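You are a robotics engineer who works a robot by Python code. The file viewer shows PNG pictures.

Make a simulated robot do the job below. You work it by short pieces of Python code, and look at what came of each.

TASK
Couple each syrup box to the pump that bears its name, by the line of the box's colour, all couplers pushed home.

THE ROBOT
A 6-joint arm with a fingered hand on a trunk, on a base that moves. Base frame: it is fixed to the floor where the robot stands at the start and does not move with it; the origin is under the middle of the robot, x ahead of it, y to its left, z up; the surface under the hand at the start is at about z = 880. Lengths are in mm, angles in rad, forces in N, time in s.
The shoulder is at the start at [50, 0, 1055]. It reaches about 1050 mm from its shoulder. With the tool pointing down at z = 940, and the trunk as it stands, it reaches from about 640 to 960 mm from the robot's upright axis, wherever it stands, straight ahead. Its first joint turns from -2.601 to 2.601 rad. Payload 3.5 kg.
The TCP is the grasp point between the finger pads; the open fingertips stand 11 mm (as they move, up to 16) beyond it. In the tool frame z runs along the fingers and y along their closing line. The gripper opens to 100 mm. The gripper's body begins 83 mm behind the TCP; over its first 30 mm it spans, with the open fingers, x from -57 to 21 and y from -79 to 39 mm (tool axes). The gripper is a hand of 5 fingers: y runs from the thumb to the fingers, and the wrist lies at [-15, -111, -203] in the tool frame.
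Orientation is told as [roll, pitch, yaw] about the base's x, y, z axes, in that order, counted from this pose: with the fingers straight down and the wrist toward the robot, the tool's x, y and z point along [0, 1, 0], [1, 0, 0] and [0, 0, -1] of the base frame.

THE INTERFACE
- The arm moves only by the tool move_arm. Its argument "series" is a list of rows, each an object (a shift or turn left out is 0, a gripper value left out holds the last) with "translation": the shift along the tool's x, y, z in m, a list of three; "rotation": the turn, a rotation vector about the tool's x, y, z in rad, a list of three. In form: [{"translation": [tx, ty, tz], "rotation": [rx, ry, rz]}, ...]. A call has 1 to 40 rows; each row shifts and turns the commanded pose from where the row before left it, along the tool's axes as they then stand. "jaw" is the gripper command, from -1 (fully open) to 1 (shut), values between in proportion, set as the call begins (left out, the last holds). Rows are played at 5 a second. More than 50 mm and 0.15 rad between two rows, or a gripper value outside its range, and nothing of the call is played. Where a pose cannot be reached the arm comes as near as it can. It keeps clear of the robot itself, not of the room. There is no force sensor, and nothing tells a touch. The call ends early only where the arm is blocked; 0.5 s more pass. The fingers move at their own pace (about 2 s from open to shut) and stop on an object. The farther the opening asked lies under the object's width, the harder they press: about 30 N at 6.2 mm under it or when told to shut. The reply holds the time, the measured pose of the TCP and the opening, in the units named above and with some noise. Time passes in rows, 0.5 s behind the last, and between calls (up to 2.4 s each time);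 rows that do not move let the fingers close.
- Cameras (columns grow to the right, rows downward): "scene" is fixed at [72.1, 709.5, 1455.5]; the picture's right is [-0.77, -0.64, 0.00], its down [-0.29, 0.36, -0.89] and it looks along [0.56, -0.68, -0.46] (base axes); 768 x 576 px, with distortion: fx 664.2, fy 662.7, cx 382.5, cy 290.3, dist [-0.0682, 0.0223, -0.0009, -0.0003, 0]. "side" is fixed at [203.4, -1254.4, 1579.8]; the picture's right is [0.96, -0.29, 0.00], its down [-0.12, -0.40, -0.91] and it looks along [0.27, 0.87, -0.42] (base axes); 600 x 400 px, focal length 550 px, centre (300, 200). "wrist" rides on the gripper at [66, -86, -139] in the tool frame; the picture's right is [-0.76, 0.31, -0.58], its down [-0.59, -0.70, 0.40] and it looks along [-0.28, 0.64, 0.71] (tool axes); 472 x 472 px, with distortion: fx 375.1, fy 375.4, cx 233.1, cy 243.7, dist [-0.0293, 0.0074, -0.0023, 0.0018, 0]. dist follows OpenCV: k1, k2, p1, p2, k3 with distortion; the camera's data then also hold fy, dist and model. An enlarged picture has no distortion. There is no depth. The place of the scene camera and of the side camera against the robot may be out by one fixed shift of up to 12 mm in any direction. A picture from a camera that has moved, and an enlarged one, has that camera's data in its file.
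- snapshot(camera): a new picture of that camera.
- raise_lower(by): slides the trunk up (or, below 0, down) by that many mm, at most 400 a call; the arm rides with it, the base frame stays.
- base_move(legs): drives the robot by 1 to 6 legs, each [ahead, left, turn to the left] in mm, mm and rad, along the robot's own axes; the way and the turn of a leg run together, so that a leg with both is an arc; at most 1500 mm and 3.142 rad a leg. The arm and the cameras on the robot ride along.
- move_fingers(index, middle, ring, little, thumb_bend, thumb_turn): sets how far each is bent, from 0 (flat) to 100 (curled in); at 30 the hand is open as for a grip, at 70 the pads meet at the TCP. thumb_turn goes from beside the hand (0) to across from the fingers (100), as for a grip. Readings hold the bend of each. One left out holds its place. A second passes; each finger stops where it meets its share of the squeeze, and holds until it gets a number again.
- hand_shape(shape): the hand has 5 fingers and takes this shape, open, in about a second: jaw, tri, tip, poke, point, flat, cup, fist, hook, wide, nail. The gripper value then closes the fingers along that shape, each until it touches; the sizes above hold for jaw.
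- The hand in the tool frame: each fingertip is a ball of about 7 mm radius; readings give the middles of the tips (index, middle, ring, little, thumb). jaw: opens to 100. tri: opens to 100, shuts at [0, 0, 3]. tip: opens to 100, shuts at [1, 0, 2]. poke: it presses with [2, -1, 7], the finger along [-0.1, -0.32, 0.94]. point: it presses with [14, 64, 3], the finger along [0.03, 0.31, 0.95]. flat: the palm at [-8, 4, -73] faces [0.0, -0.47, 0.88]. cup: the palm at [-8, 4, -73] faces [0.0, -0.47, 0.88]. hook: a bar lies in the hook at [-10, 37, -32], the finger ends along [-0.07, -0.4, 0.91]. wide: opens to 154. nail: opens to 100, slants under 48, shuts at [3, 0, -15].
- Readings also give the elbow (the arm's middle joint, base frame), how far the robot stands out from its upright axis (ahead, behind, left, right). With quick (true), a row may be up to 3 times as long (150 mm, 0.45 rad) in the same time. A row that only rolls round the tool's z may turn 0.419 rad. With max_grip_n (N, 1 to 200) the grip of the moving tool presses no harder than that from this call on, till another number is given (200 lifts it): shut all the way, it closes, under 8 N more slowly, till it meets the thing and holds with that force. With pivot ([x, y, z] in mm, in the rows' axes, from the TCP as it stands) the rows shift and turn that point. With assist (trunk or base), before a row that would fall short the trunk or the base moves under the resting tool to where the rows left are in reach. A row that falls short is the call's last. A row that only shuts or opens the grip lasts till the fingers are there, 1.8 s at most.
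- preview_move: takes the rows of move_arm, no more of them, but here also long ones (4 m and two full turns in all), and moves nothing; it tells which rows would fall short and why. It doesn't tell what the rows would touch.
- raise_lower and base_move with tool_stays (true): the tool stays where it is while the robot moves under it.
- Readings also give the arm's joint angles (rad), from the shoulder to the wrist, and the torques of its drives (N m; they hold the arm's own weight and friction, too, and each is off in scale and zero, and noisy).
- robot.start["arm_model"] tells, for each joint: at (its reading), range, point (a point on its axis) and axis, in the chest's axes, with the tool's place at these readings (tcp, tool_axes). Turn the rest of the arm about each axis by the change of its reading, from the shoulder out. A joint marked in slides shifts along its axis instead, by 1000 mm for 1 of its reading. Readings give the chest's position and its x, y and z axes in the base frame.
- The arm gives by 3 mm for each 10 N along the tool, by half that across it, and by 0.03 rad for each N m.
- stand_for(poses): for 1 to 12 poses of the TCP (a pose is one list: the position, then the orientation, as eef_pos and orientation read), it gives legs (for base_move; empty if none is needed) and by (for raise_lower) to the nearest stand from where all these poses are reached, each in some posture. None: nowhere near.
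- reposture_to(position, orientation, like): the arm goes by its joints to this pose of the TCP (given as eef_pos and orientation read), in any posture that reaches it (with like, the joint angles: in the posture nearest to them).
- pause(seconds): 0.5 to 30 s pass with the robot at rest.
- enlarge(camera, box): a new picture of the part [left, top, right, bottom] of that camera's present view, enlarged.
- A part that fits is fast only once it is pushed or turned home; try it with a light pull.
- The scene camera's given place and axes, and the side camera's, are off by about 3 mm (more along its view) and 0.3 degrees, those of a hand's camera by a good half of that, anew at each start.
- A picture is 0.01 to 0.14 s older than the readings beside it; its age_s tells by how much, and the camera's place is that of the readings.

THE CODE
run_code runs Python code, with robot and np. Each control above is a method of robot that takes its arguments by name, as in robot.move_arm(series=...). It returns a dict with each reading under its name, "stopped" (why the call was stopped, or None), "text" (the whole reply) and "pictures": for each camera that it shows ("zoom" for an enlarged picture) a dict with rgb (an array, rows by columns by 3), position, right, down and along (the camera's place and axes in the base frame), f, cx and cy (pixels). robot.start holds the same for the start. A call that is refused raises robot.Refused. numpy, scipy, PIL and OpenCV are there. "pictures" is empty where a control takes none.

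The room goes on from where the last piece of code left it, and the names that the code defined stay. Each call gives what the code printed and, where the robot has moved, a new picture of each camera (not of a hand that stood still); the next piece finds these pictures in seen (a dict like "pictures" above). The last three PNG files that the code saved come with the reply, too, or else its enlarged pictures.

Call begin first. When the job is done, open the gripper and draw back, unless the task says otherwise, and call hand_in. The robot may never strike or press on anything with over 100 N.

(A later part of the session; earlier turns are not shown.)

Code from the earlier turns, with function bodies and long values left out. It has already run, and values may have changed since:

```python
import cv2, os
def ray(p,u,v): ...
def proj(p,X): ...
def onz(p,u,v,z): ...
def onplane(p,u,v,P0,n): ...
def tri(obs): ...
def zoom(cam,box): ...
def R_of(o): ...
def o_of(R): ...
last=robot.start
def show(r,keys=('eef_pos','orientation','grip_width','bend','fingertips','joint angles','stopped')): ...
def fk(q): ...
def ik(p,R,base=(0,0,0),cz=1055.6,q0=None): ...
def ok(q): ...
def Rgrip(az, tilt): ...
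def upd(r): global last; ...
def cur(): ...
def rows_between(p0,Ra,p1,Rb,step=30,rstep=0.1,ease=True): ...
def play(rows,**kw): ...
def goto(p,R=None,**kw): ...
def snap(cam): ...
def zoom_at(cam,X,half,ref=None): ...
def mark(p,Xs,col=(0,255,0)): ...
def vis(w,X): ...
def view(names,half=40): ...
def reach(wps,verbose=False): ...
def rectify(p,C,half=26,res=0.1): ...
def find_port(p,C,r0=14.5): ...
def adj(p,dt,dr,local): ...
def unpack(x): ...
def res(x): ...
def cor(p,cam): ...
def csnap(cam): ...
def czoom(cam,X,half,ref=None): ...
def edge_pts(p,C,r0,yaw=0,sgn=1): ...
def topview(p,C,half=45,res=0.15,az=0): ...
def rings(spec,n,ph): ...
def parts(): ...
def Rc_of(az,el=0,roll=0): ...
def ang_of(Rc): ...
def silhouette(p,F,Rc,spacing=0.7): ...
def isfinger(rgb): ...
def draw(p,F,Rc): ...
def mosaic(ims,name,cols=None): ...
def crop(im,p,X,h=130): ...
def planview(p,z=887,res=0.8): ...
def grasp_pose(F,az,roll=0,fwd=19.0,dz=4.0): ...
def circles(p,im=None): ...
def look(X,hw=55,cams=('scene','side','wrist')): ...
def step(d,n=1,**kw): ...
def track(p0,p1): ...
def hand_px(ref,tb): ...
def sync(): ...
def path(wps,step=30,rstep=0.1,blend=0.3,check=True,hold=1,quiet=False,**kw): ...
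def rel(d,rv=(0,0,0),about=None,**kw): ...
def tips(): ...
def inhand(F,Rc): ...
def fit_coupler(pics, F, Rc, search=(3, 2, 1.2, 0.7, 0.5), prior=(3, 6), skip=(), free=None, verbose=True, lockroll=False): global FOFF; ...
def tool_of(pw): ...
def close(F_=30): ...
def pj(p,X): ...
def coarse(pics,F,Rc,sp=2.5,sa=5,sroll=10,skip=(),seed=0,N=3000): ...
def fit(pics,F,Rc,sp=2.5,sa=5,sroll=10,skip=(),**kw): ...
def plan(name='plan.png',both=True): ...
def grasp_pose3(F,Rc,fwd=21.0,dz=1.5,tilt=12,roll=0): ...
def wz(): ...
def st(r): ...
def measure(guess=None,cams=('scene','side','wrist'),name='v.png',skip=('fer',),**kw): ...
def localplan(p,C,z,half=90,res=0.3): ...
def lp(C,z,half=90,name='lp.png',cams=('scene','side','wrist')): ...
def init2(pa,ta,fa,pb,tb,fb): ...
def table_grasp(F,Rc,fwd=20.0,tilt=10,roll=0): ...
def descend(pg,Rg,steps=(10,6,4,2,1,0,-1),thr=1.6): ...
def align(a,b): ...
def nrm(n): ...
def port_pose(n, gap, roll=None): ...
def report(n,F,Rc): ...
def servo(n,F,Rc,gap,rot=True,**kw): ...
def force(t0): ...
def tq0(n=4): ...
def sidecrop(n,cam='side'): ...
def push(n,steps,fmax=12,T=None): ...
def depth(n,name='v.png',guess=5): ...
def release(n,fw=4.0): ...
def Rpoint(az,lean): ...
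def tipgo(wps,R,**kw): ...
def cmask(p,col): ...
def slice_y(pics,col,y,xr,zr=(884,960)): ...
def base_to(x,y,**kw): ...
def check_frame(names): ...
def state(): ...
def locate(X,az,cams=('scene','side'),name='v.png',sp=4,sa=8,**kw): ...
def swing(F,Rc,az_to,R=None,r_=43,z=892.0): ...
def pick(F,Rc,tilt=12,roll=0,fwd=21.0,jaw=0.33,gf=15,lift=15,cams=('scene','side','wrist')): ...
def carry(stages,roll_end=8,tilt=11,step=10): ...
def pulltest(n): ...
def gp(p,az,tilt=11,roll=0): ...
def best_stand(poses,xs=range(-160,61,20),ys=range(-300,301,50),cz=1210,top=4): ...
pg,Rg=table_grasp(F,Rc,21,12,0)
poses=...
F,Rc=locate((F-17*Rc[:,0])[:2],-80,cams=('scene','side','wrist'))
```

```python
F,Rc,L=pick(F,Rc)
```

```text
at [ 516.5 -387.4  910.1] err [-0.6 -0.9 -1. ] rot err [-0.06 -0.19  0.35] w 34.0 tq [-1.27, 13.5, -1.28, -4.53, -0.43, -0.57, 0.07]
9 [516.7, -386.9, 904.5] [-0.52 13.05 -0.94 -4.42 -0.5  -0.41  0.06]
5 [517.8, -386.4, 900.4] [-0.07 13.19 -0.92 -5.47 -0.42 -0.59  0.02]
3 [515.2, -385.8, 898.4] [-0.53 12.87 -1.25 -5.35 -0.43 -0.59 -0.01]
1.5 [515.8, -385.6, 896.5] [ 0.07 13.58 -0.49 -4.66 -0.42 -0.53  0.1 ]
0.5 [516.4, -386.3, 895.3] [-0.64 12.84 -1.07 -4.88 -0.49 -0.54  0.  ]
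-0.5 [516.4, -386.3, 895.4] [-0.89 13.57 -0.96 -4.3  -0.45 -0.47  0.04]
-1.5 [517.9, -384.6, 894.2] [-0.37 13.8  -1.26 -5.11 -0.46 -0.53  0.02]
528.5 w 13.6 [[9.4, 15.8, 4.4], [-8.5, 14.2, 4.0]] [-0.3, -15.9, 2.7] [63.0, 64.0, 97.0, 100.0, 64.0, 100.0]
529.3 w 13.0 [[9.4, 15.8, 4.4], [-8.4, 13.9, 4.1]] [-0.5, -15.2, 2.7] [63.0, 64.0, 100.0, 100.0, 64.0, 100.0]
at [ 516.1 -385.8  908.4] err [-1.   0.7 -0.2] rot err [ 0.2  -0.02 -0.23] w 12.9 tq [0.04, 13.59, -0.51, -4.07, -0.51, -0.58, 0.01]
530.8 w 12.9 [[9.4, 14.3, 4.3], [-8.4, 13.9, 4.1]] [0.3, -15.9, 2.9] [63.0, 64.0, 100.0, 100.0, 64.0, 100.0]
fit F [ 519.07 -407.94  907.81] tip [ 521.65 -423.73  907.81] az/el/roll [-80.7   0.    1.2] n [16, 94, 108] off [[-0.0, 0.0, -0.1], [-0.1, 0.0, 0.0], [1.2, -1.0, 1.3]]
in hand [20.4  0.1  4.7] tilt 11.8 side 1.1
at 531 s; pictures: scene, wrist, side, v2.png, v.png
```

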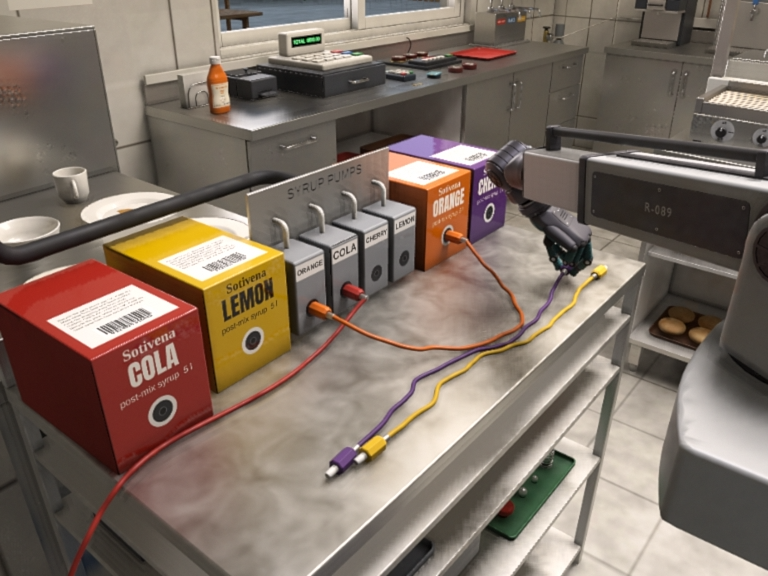

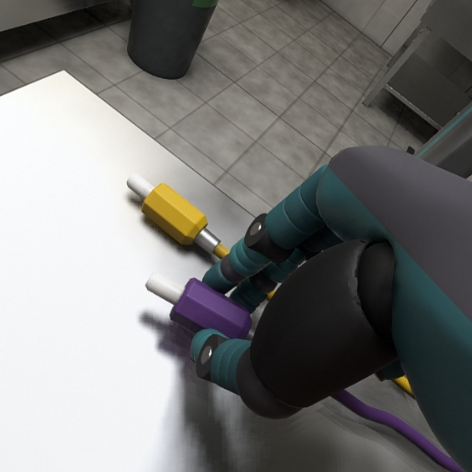

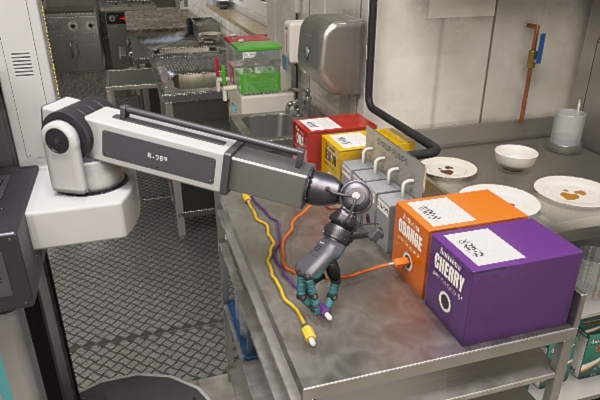

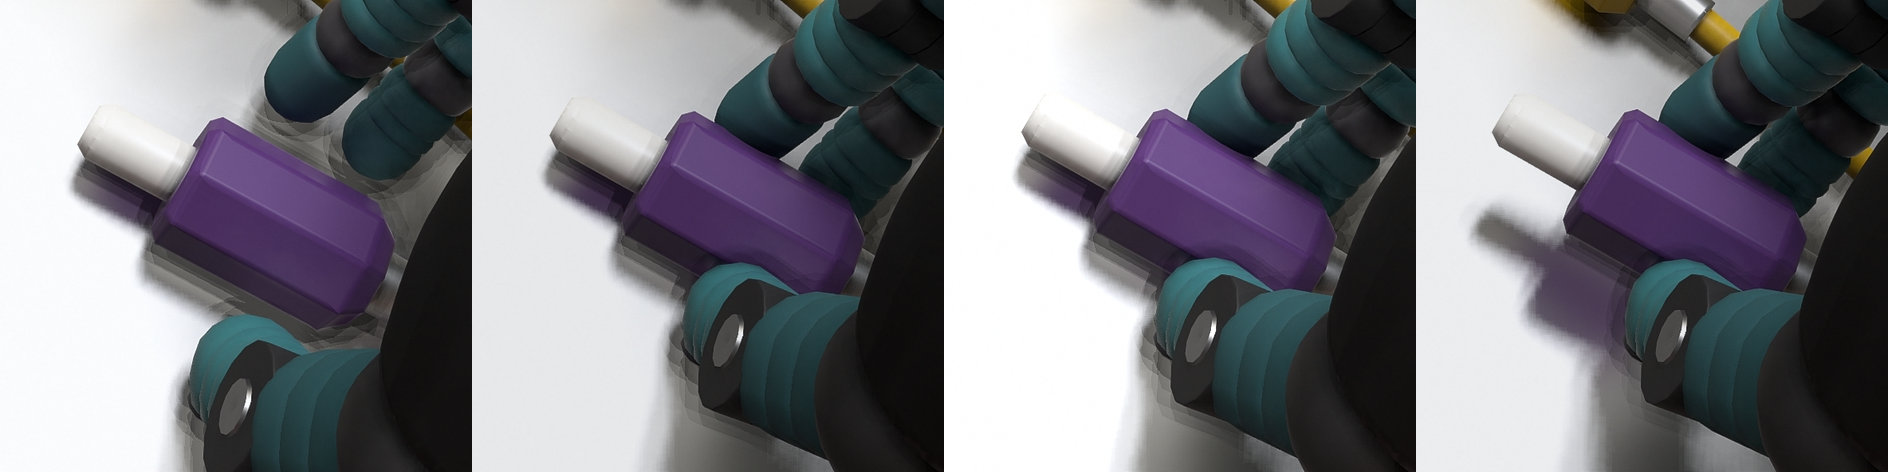

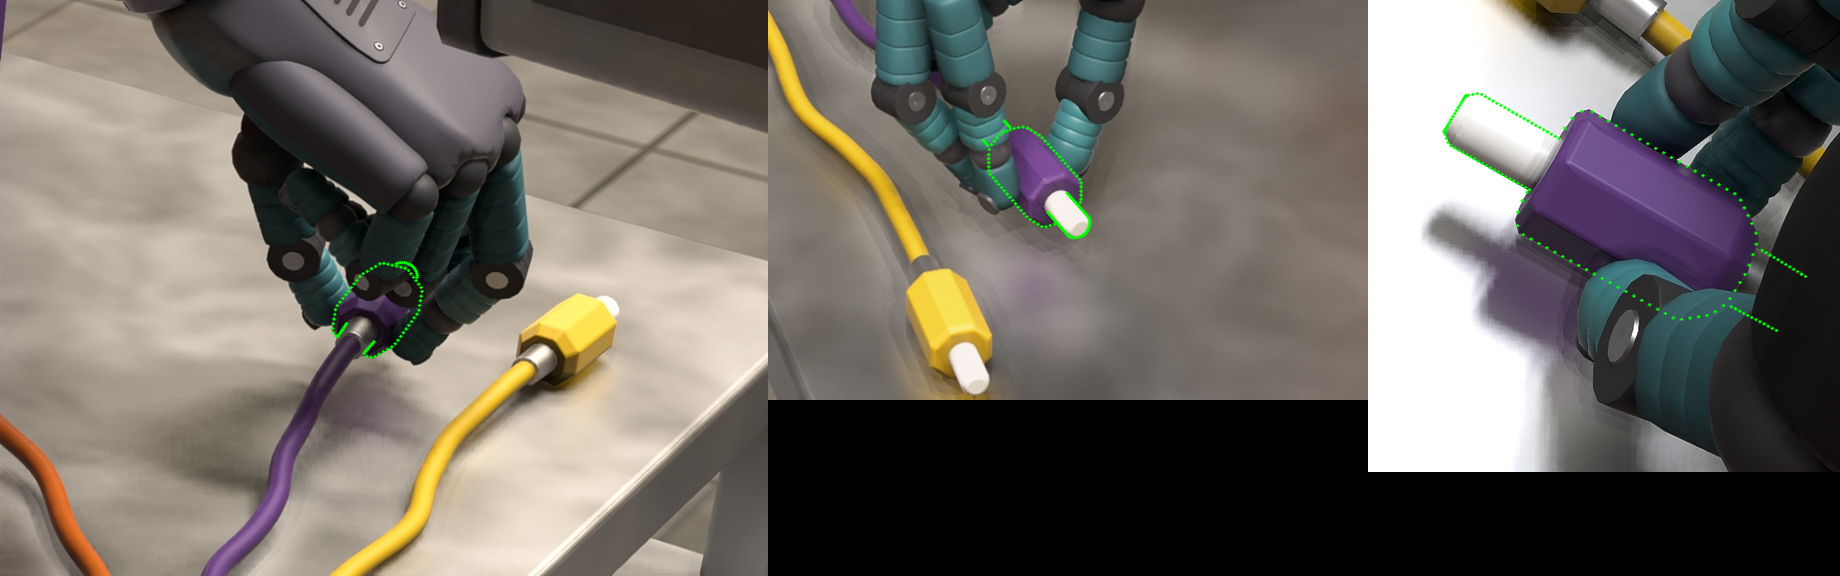

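```python
n='bCHERRY'
carry([([530,-440,920],-65),([575,-490,935],-38),([640,-495,941],-12)])
p1,R1=port_pose(n,14);goto(p1,R1,step=10,rstep=0.06)
F,Rc,L=measure();report(n,F,Rc)
```

```text
532.7 w 12.9 [[9.4, 14.3, 4.3], [-8.4, 13.9, 4.1]] [0.8, -16.0, 3.3] [63.0, 64.0, 100.0, 100.0, 64.0, 100.0]
535.0 w 13.0 [[8.3, 15.1, 4.3], [-9.0, 13.3, 3.7]] [0.8, -16.0, 3.3] [63.0, 65.0, 100.0, 100.0, 64.0, 100.0]
537.4 w 13.9 [[10.2, 14.1, 4.1], [-8.9, 12.7, 4.4]] [0.8, -16.0, 3.3] [64.0, 65.0, 100.0, 100.0, 64.0, 100.0]
at [ 690.8 -476.5  939.5] err [-0.5  0.7  0.4] rot err [-0.02  0.25  0.09] w 12.6 tq [0.14, 16.18, -1.59, -2.69, -0.16, 0.42, -0.04]
fit F [ 711.46 -476.84  940.73] tip [ 727.24 -477.26  943.31] az/el/roll [-1.5  9.3  9.5] n [76, 58, 101] off [[-0.0, 0.0, -0.0], [0.0, -0.1, -0.1], [-0.0, 0.8, 1.3]]
in hand [20.5 -0.3  2.1] tilt 2.2 side 1.4
bCHERRY: tip gap 14.95 left -0.47 up 4.65; axis left -1.6 up 9.2
at 540 s; pictures: scene, wrist, side, v2.png, v.png
```

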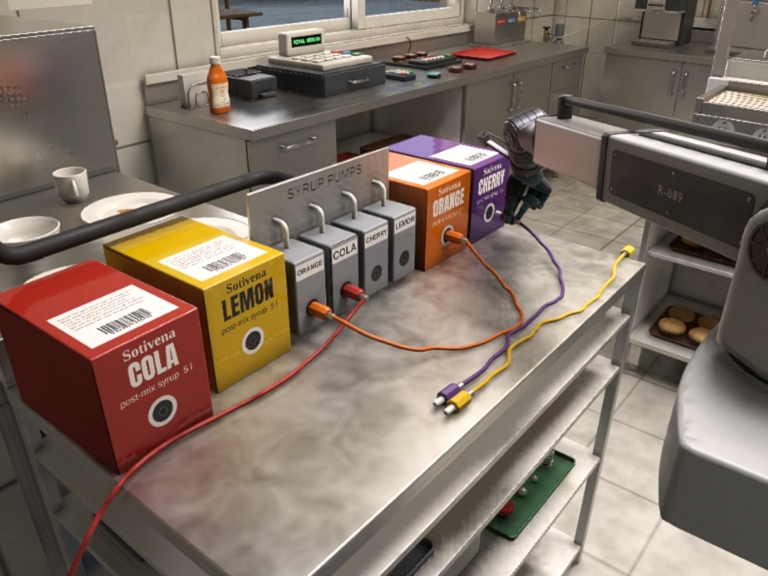

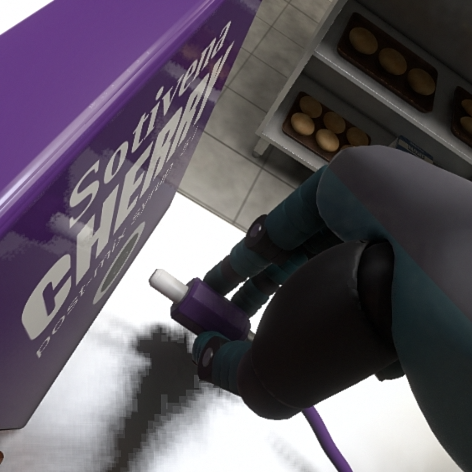

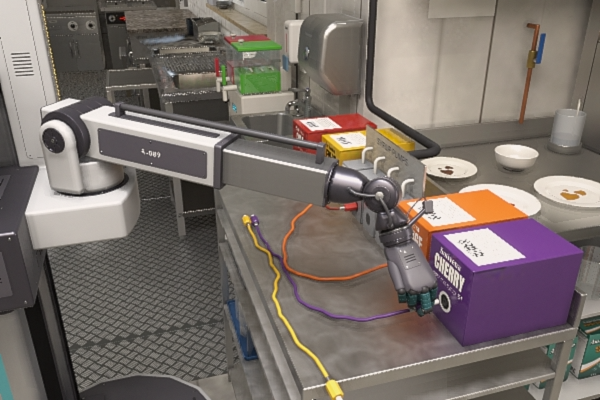

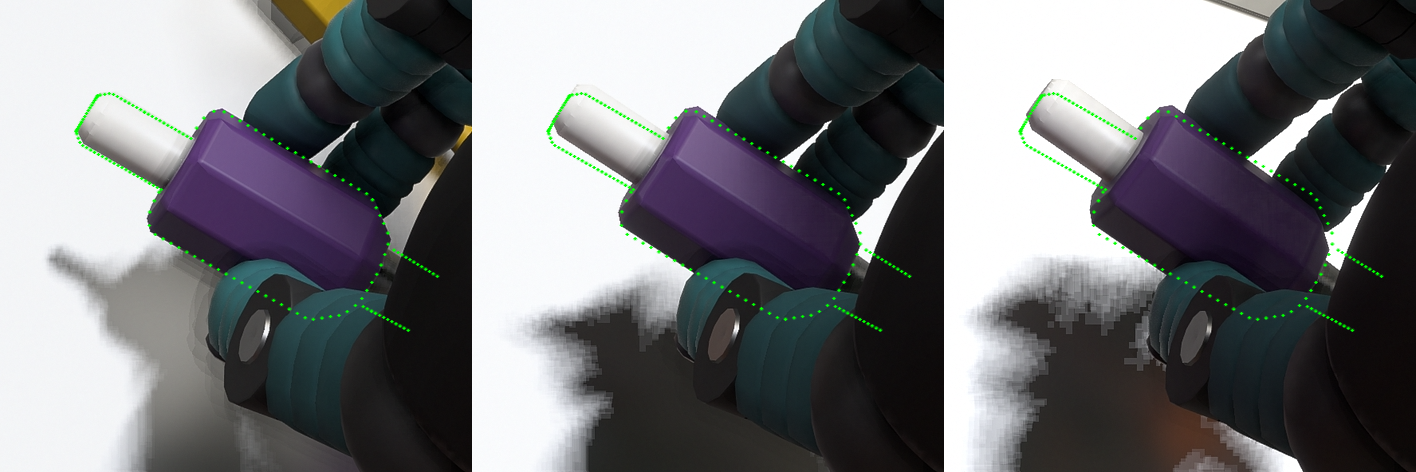

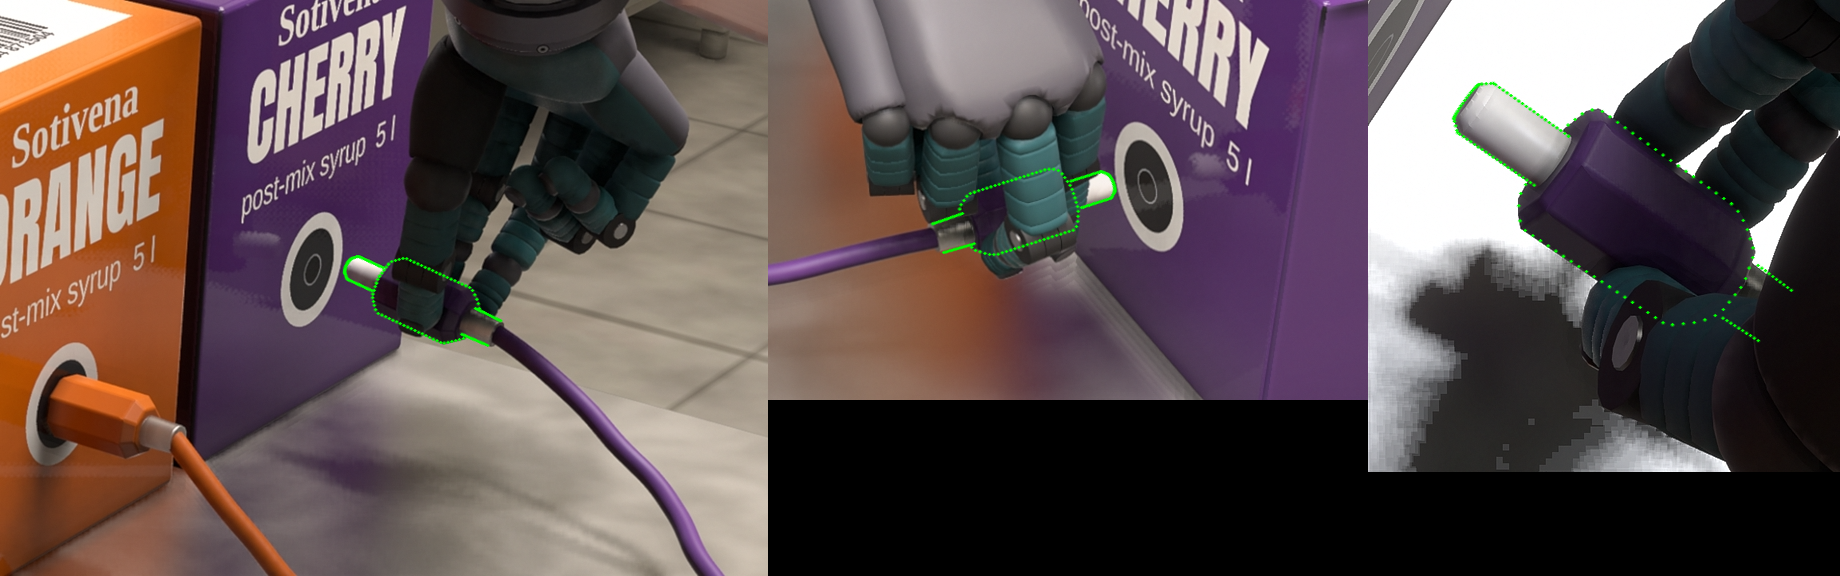

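```python
servo(n,F,Rc,4.5)
F,Rc,L=measure();report(n,F,Rc)
mosaic([czoom('scene',np.array([450,-550,893.]),80),czoom('side',np.array([450,-520,893.]),60)],'v3.png',2)
```

```text
at [ 701.8 -478.4  939.5] err [ 0.4 -0.8 -0.9] rot err [-0.16  0.13  0.14] w 12.3 tq [-0.21, 16.54, -1.1, -2.13, -0.36, 0.33, 0.01]
fit F [ 722.05 -477.82  939.  ] tip [ 738.04 -478.14  939.59] az/el/roll [-1.2  2.1 16.7] n [61, 54, 8] off [[0.0, -0.0, 0.0], [-0.0, -0.0, -0.0], [0.2, 0.4, -0.3]]
in hand [20.6  0.9  2.6] tilt 0.1 side 2.4
bCHERRY: tip gap 4.16 left -1.37 up 0.92; axis left -1.3 up 2.1
at 547 s; pictures: scene, wrist, side, v.png, v3.png
```

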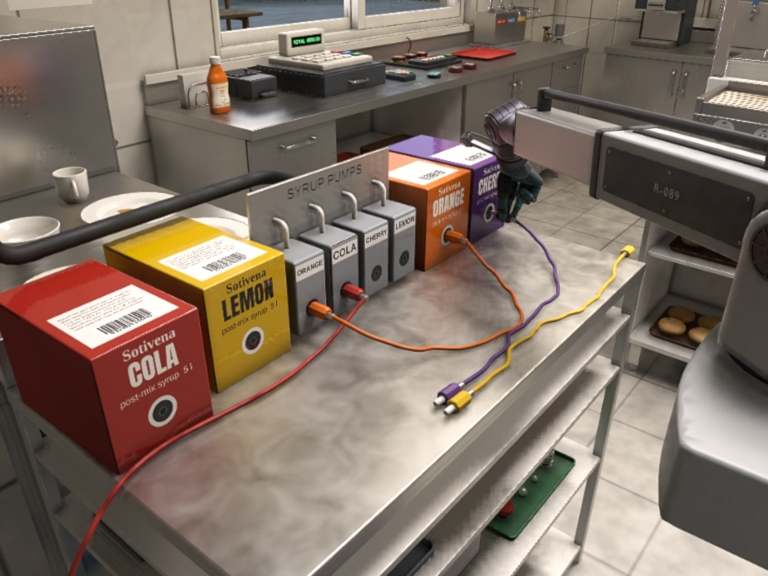

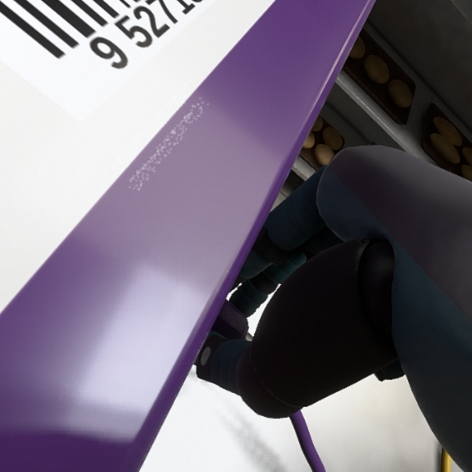

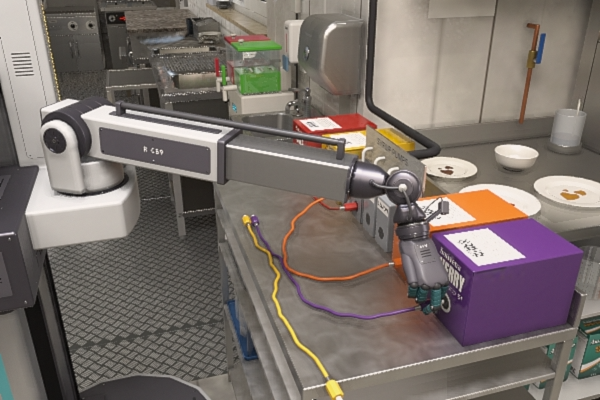

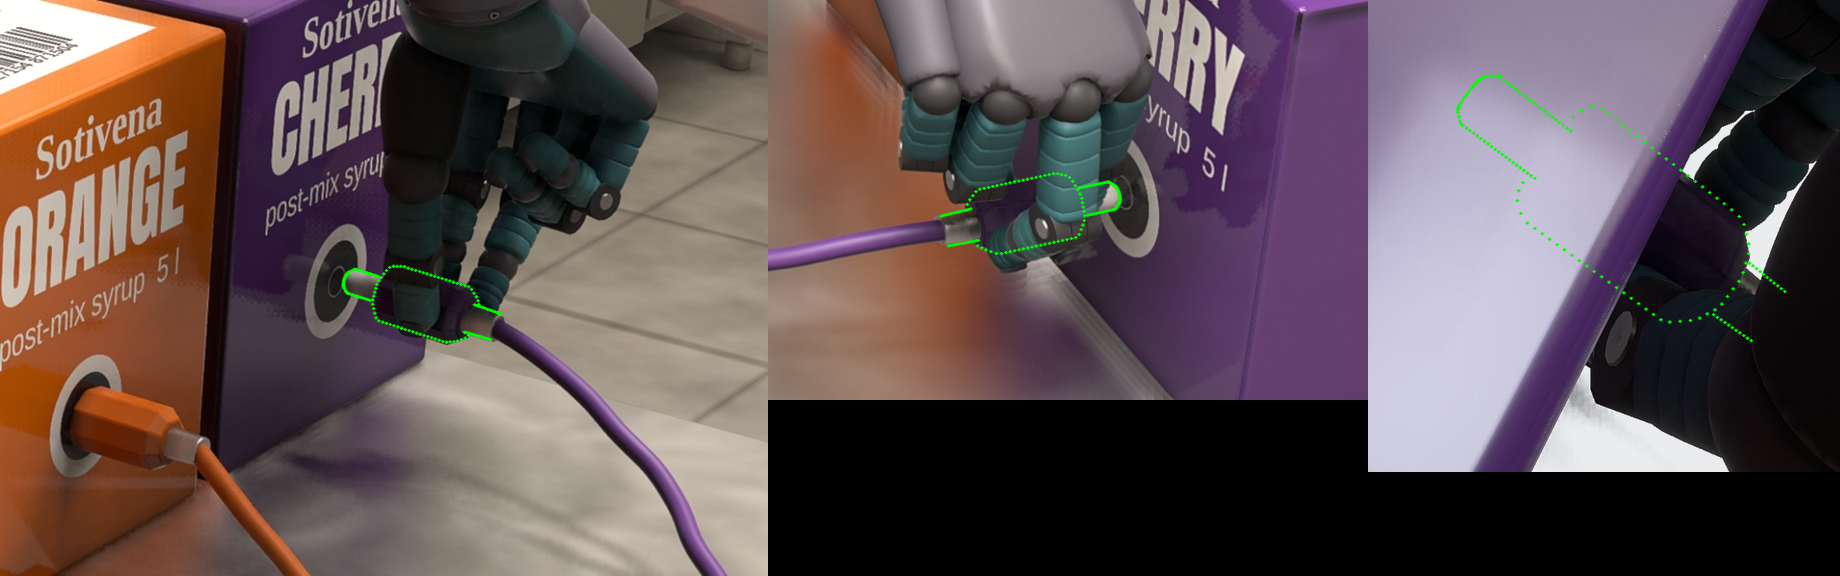

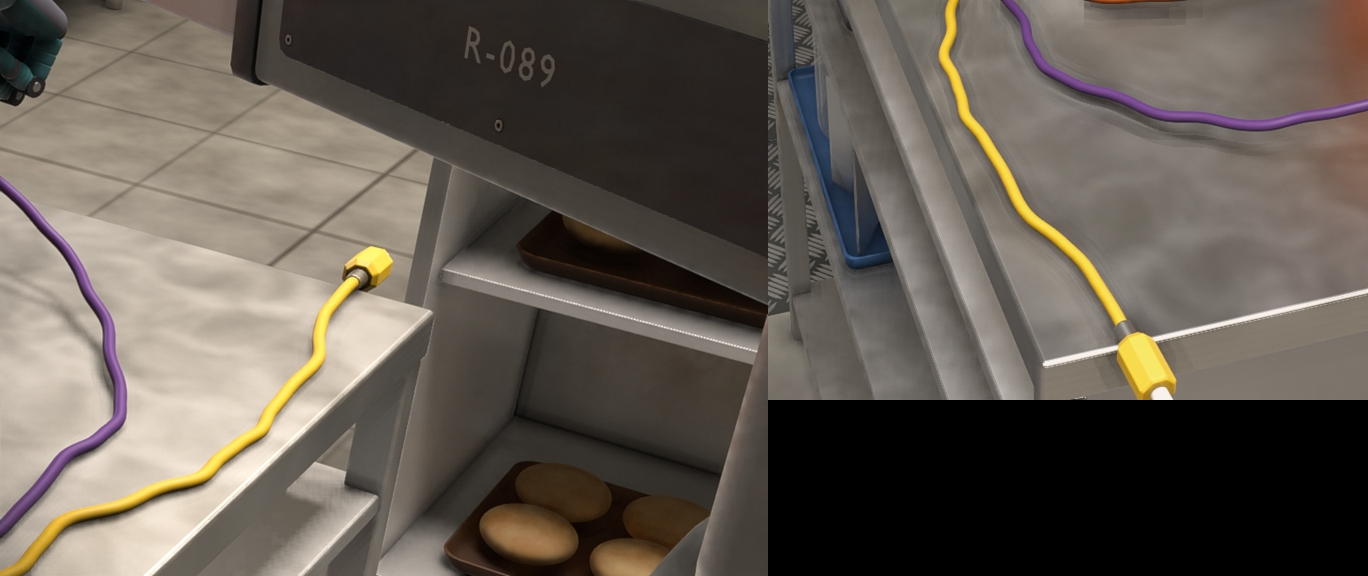

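```python
servo(n,F,Rc,1.5,rot=False)
T0=tq0(2)
push(n,[3,3,3,2.5],7)
Fd,Rd=depth(n,'v2.png',7)
```

```text
at [ 703.9 -476.6  938.5] err [-0.1 -0.4 -1. ] rot err [-0.28  0.01  0.13] w 12.1 tq [-0.4, 16.36, -1.3, -1.78, -0.28, 0.3, 0.02]
3 [705.7, -477.2, 939.5] [-1.3 -1.  -0. ] F [1.9 0.2 1.2] 13.6
3 [707.4, -476.3, 939.4] [-2.6 -0.1 -0.1] F [8.  0.4 1.4] 13.6
fit F [ 729.62 -478.17  933.15] tip [ 745.6  -478.97  933.1 ] az/el/roll [-2.9 -0.2 22.9] n [52, 52] off [[-0.0, -0.0, -0.0], [0.0, 0.0, 0.0]]
body to face 12.58
at 555 s; pictures: scene, wrist, side, v.png, v2.png
```

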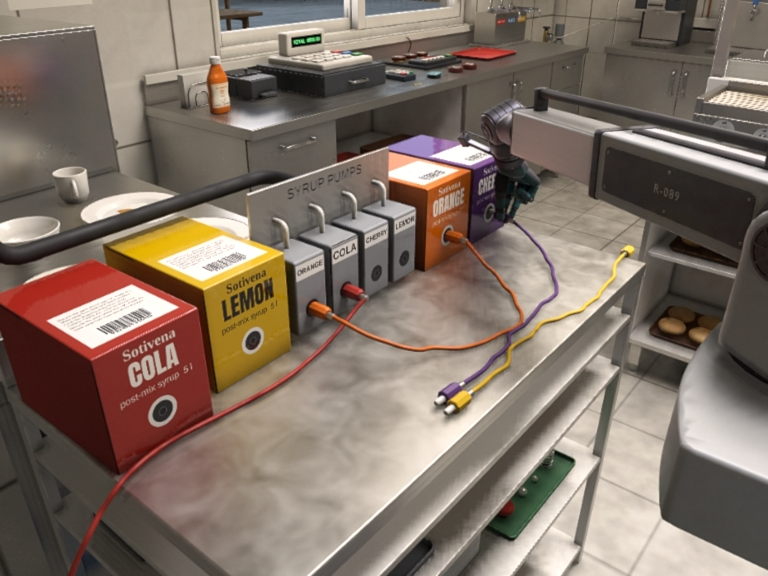

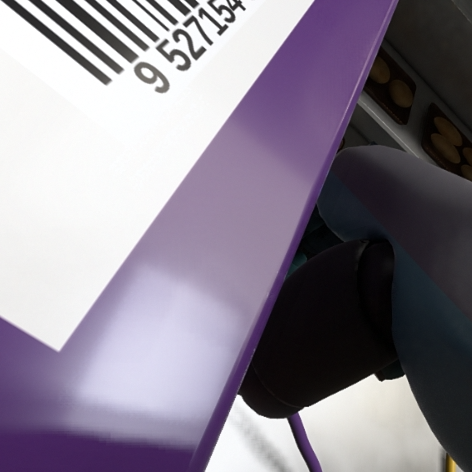

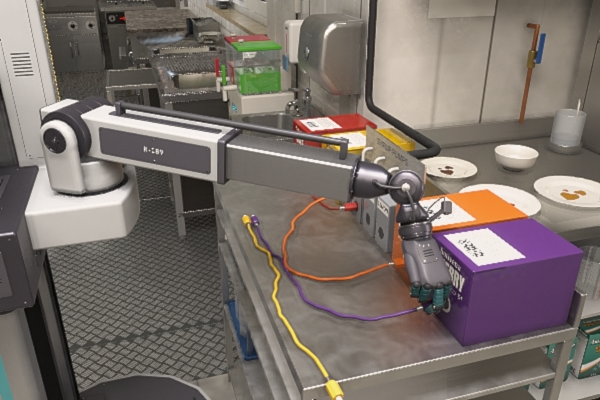

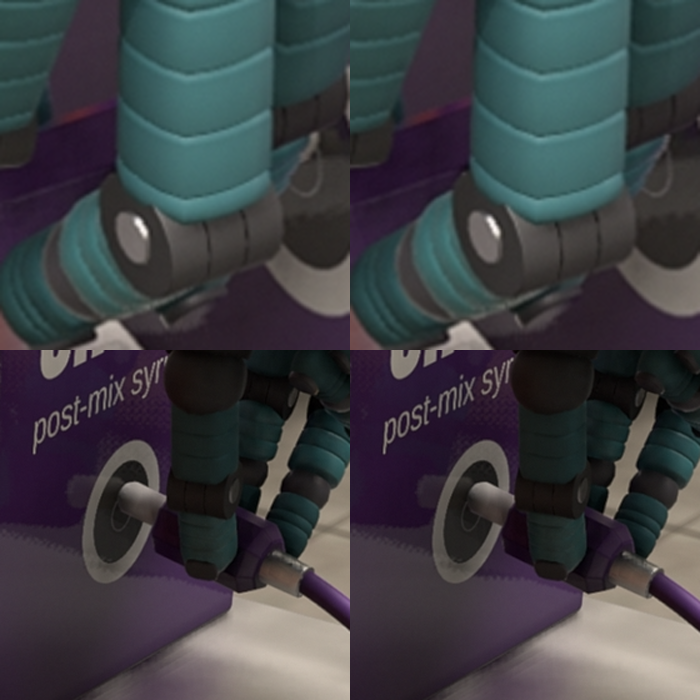

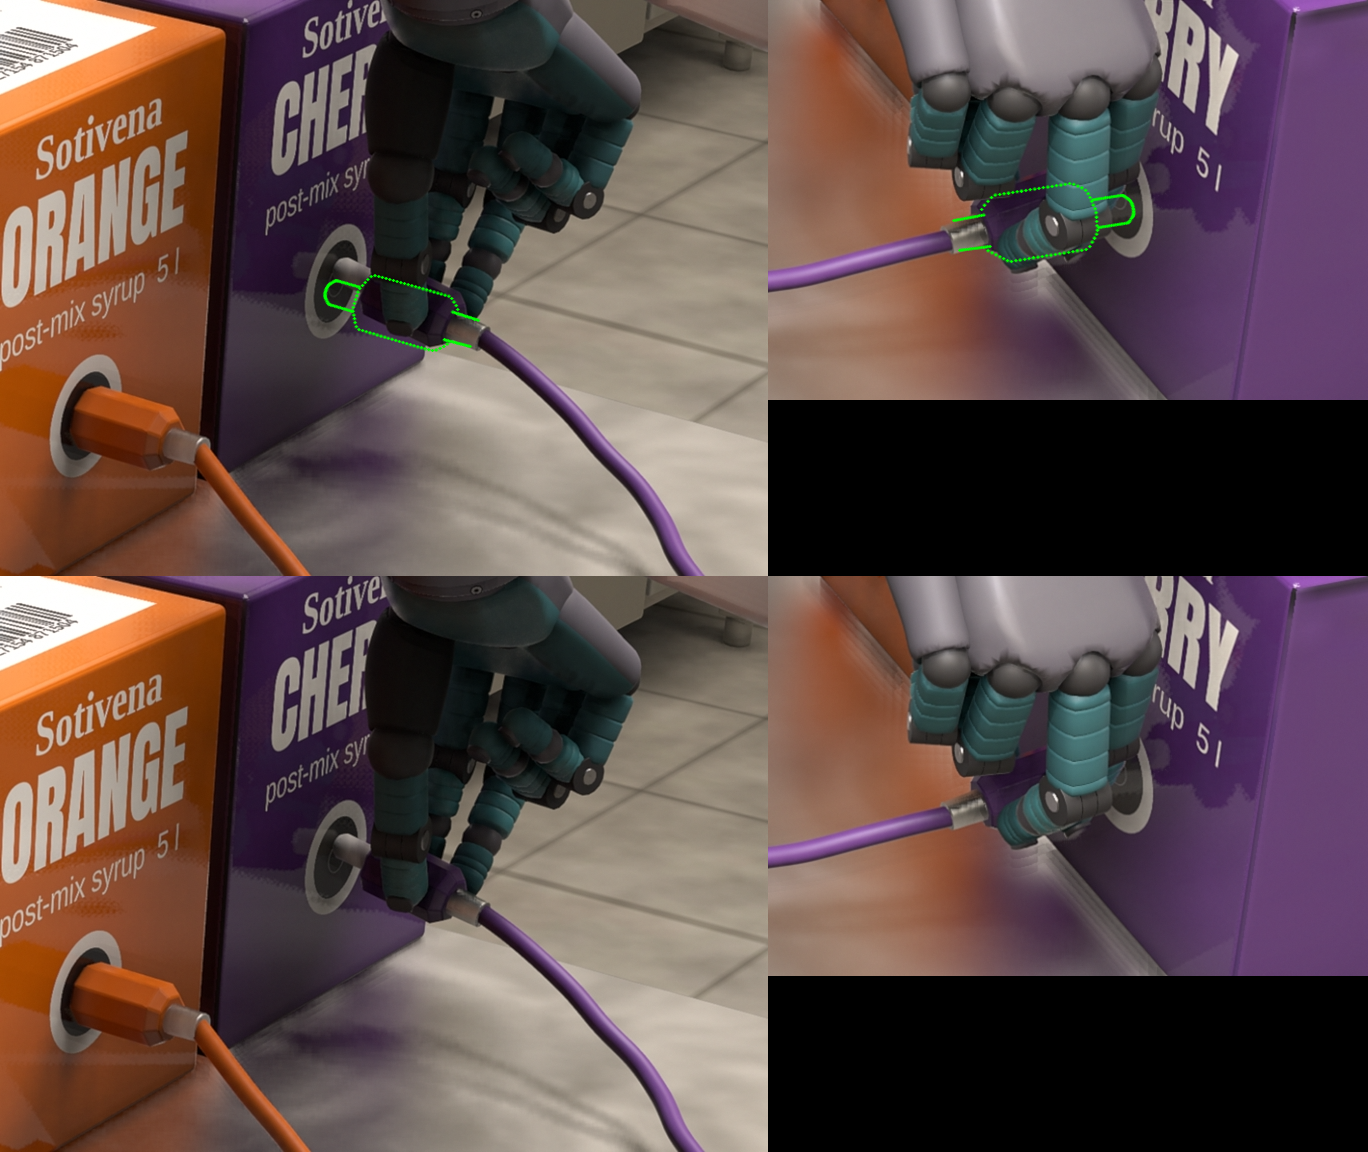

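```python
rel([-14,0,0],step=5,quiet=True)
Rg=Rc_of(0,0,0)@Rgrip(0,12)
goto([680,-477,920],Rg,step=8,rstep=0.06)
z1=wz()
pg=table_grasp([700,-477,893.6],Rc_of(0),21,12,0)[0];print(pg)
for dz in (12,8,5,3,1.5):
    goto(pg+[0,0,dz],Rg,step=4,blend=0,quiet=True);print(dz,last['eef_pos'],last['joint torques'],last['grip_width'])
z2=wz()
upd(robot.move_arm(series=[{}]*3,jaw=0.33,max_grip_n=15))
z3=wz()
goto(pg+[0,0,30],Rg,step=8)
mosaic([z1,z2,z3,wz()],'v2.png',4)
```

```text
at [ 678.6 -475.5  920.6] err [-1.4  1.5  0.6] rot err [-0.    0.31  0.16] w 13.6 tq [-0.32, 15.26, -1.24, -3.56, -0.24, 0.54, -0.03]
[ 679.    -477.     895.059]
12 [680.2, -478.7, 906.6] [-0.86, 15.24, -0.9, -4.06, -0.3, 0.36, 0.0] 13.6
8 [680.3, -476.7, 903.9] [-0.67, 14.66, -1.25, -4.92, -0.37, 0.49, 0.06] 13.6
5 [679.4, -477.5, 900.5] [-0.36, 14.96, -0.64, -4.59, -0.36, 0.42, 0.02] 13.6
3 [679.9, -478.2, 899.6] [-0.44, 13.93, -1.08, -4.46, -0.2, 0.17, -0.05] 13.6
1.5 [679.6, -478.2, 899.3] [0.32, 11.8, -0.97, -4.48, -0.2, -0.16, -0.05] 13.6
at [ 679.  -478.2  924.5] err [ 0.  -1.2 -0.6] rot err [ 0.    0.08 -0.18] w 33.7 tq [-0.46, 15.04, -0.74, -3.73, -0.3, 0.45, 0.03]
at 565 s; pictures: scene, wrist, side, v2.png
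```

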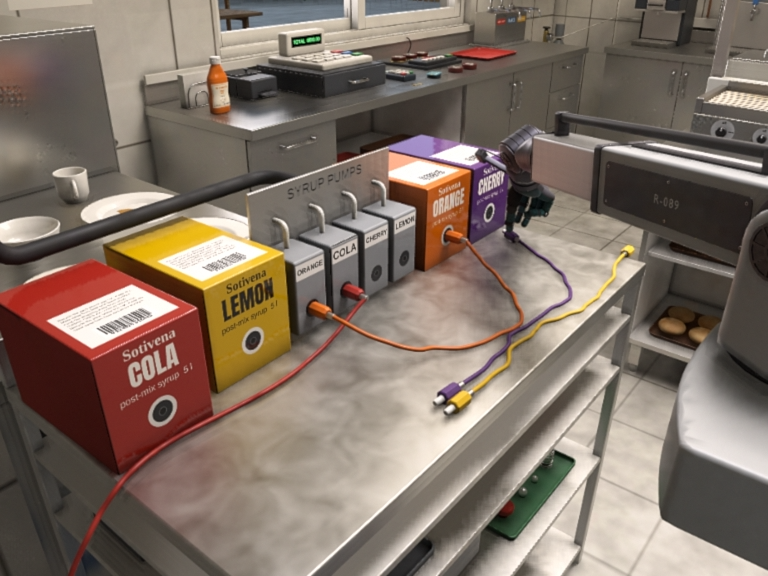

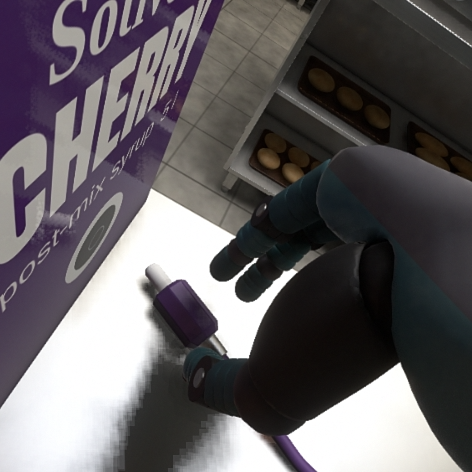

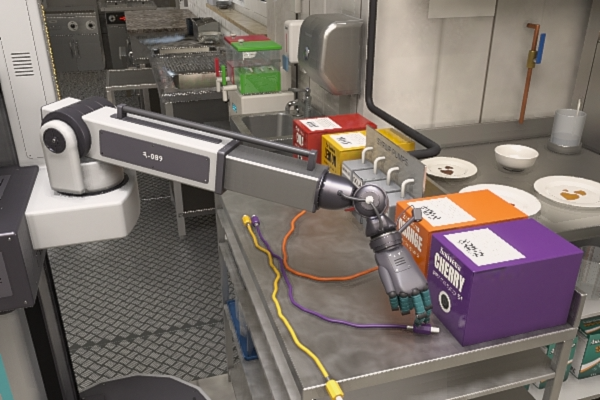

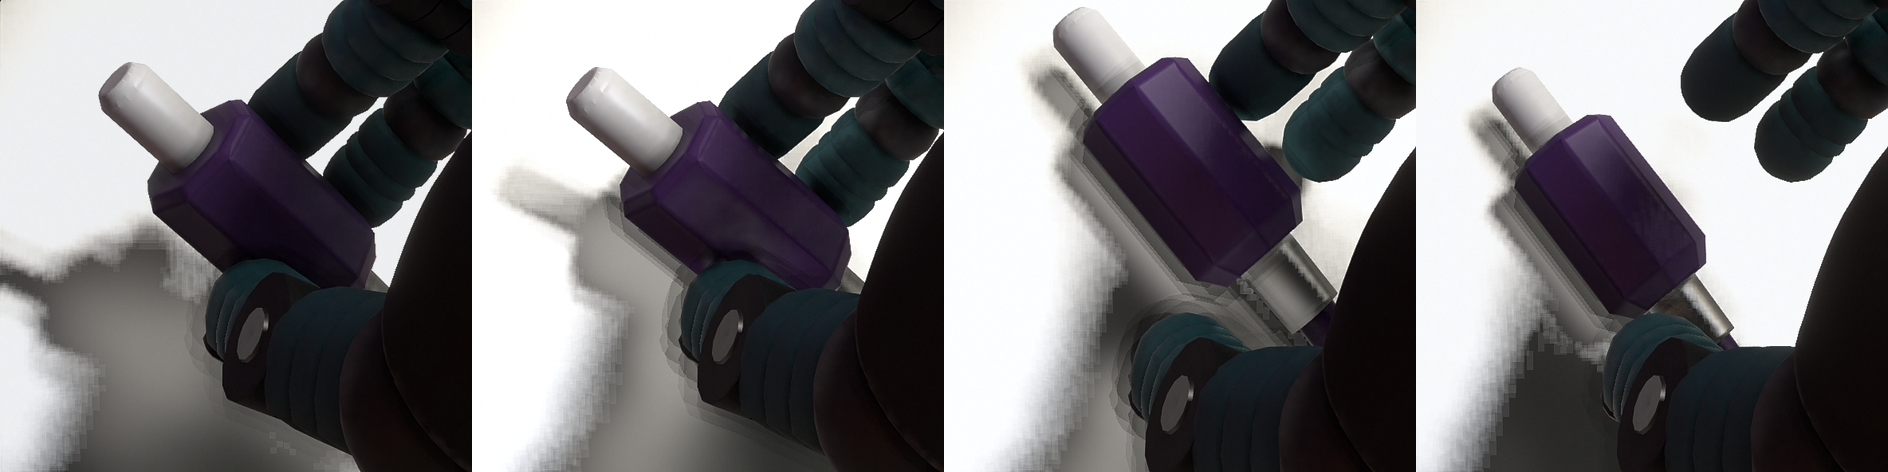

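```python
F,Rc=locate([690,-484],-28,cams=('scene','side','wrist'),sp=6)
C=F-17*Rc[:,0];print(C)
for az in (-28,-15,-8,0):
    for tilt in (12,16,20):
        R_=Rc_of(az);p_,Rg_=table_grasp(C+17*R_[:,0],R_,19.5,tilt,0)
        print(az,tilt,(p_+Rg_@np.array([66,-86,-139.])).round(0))
pc=cur()[0]+cur()[1]@np.array([66,-86,-139.]);print(pc)
zs=[czoom('scene',pc,48),czoom('side',pc,33)]
ims=[]
for z in zs:
    im=z['rgb'].copy()
    for d,c in (([0,0,0],(255,0,0)),([20,0,0],(0,255,0)),([0,0,-20],(0,0,255)),([0,20,0],(255,255,0))):
        u=proj(z,(pc+d)[None])[0];cv2.circle(im,(int(u[0]),int(u[1])),3,c,-1)
    ims.append(im)
mosaic(ims,'v2.png',2)
```

```text
fit F [ 704.86 -496.33  893.78] tip [ 719.14 -503.54  893.79] az/el/roll [-26.8   0.    2.5] n [79, 154, 121] off [[-0.1, -0.0, -0.0], [0.0, -0.0, -0.0], [0.8, 0.9, 0.6]]
[ 689.68  -488.674  893.774]
-28 12 [ 759. -428. 1045.]
-28 16 [ 750. -423. 1047.]
-28 20 [ 741. -418. 1049.]
-15 12 [ 744. -414. 1045.]
-15 16 [ 734. -411. 1047.]
-15 20 [ 724. -409. 1049.]
-8 12 [ 734. -408. 1045.]
-8 16 [ 724. -407. 1047.]
-8 20 [ 714. -405. 1049.]
0 12 [ 723. -403. 1045.]
0 16 [ 712. -403. 1047.]
0 20 [ 702. -403. 1049.]
[ 715.149 -392.315 1074.133]
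Traceback (most recent call last):
  File "code95", line 13, in <module>
    u=proj(z,(pc+d)[None])[0];cv2.circle(im,(int(u[0]),int(u[1])),3,c,-1)
                                                 ~^^^
IndexError: invalid index to scalar variable.
at 565 s; pictures: v.png
```

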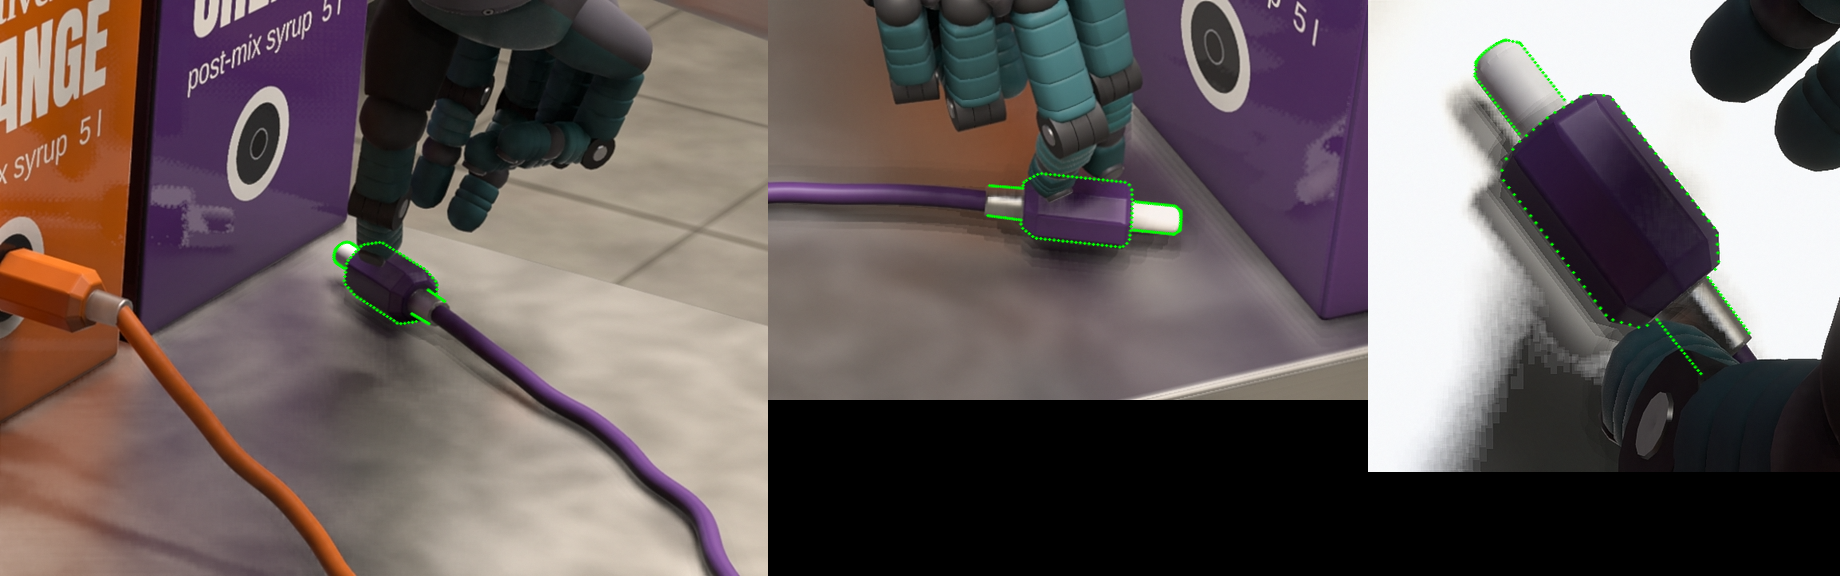

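```python
ims=[]
for z in zs:
    im=z['rgb'].copy()
    for d,c in (([0,0,0],(255,0,0)),([20,0,0],(0,255,0)),([0,0,-20],(0,0,255)),([0,20,0],(255,255,0))):
        u=np.ravel(proj(z,(pc+d)[None]));cv2.circle(im,(int(u[0]),int(u[1])),3,c,-1)
    ims.append(im)
mosaic(ims,'v2.png',2)
```

```text
at 565 s; pictures: v2.png
```

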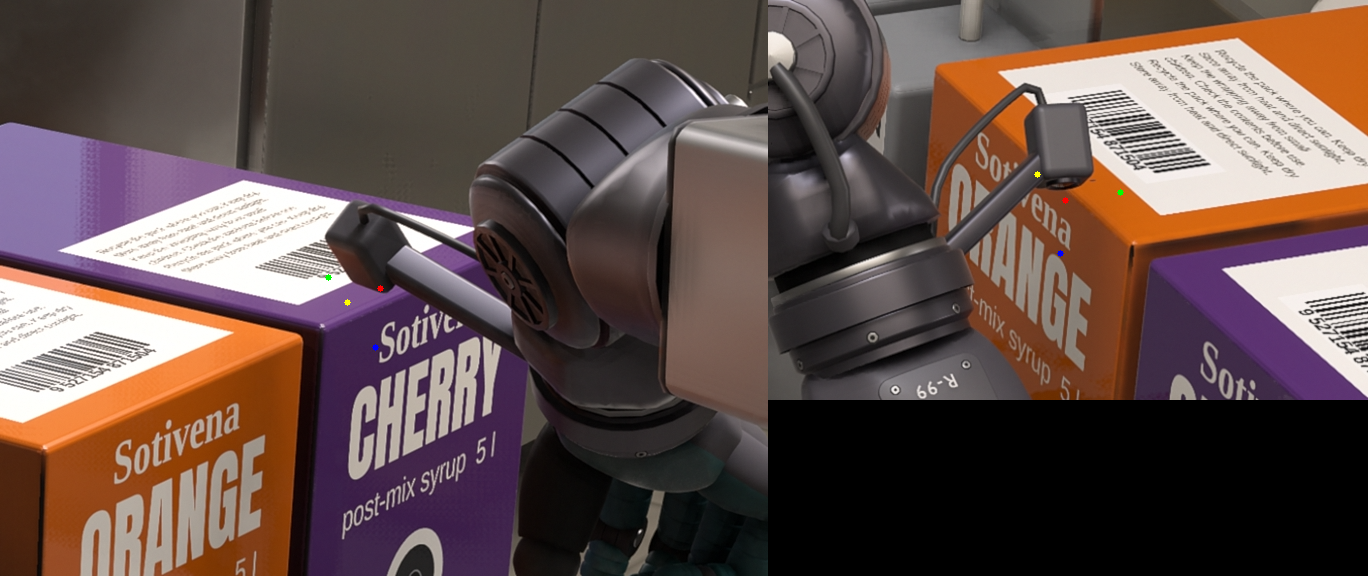

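```python
R_=Rc_of(-7);pg,Rg=table_grasp(C+17*R_[:,0],R_,19.0,16,0);print(pg,pg+Rg@np.array([66,-86,-139.]))
path([(pg+[0,0,30],Rg),(pg+[0,0,16],Rg)],step=10,jaw=0.28)
descend(pg,Rg,steps=(9,5,2.5,1))
s_=[wz()]
upd(robot.move_arm(series=[{}]*3,jaw=0.5,max_grip_n=6));s_.append(wz())
r=upd(robot.move_arm(series=[{}]*3,jaw=1,max_grip_n=8));st(r);s_.append(wz())
Rg2=Rc_of(0)@Rgrip(0,15)
path([(pg+[-5,0,3],Rg),(np.array([652,-474,pg[2]+3]),Rg2),(np.array([652,-474,pg[2]+0.8]),Rg2)],step=6)
s_.append(wz())
upd(robot.move_arm(series=[{}]*3,jaw=0.33,max_grip_n=15))
rel([0,0,30],step=8)
mosaic(s_,'v2.png',4)
F,Rc=locate([655,-474],-5,cams=('scene','side','wrist'),sp=6)
```

```text
[ 687.695 -488.43   895.59 ] [ 723.118 -406.134 1047.398]
at [ 688.7 -489.6  911.5] err [ 1.  -1.2 -0.1] rot err [0.12 0.06 0.17] w 36.6 tq [-0.22, 14.75, -0.99, -4.22, -0.37, 0.39, -0.02]
9 [688.4, -488.9, 905.4] [-0.36 14.64 -0.53 -4.18 -0.45  0.51  0.08]
5 [687.6, -486.9, 899.7] [-0.51 15.02 -0.78 -4.45 -0.29  0.37  0.09]
2.5 [689.0, -488.4, 898.1] [-0.13 14.8  -0.4  -4.55 -0.33  0.46 -0.02]
1 [687.2, -487.7, 897.6] [-0.52 15.35 -1.32 -4.82 -0.41  0.44  0.05]
573.1 w 18.1 [[8.4, 16.8, 4.1], [-8.7, 15.1, 3.6]] [0.3, -14.6, 2.1] [61.0, 64.0, 100.0, 100.0, 63.0, 100.0]
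at [ 652.  -473.4  899.4] err [0.  0.6 3. ] rot err [ 0.29 -0.07 -0.3 ] w 15.1 tq [-0.97, 11.21, -0.87, -4.52, 0.06, 0.0, 0.0]
at [ 650.1 -474.7  926.3] err [-1.9 -0.9 -1. ] rot err [ 0.2   0.01 -0.21] w 32.9 tq [-0.78, 14.46, -1.1, -3.63, -0.23, 0.45, -0.07]
fit F [ 661.08 -481.52  907.91] tip [ 675.89 -485.97  912.02] az/el/roll [-16.7  14.9  -0.6] n [88, 69, 56] off [[0.0, 0.0, -0.0], [-0.1, 0.0, -0.0], [0.7, -1.1, 0.8]]
at 579 s; pictures: scene, wrist, side, v2.png, v.png
```

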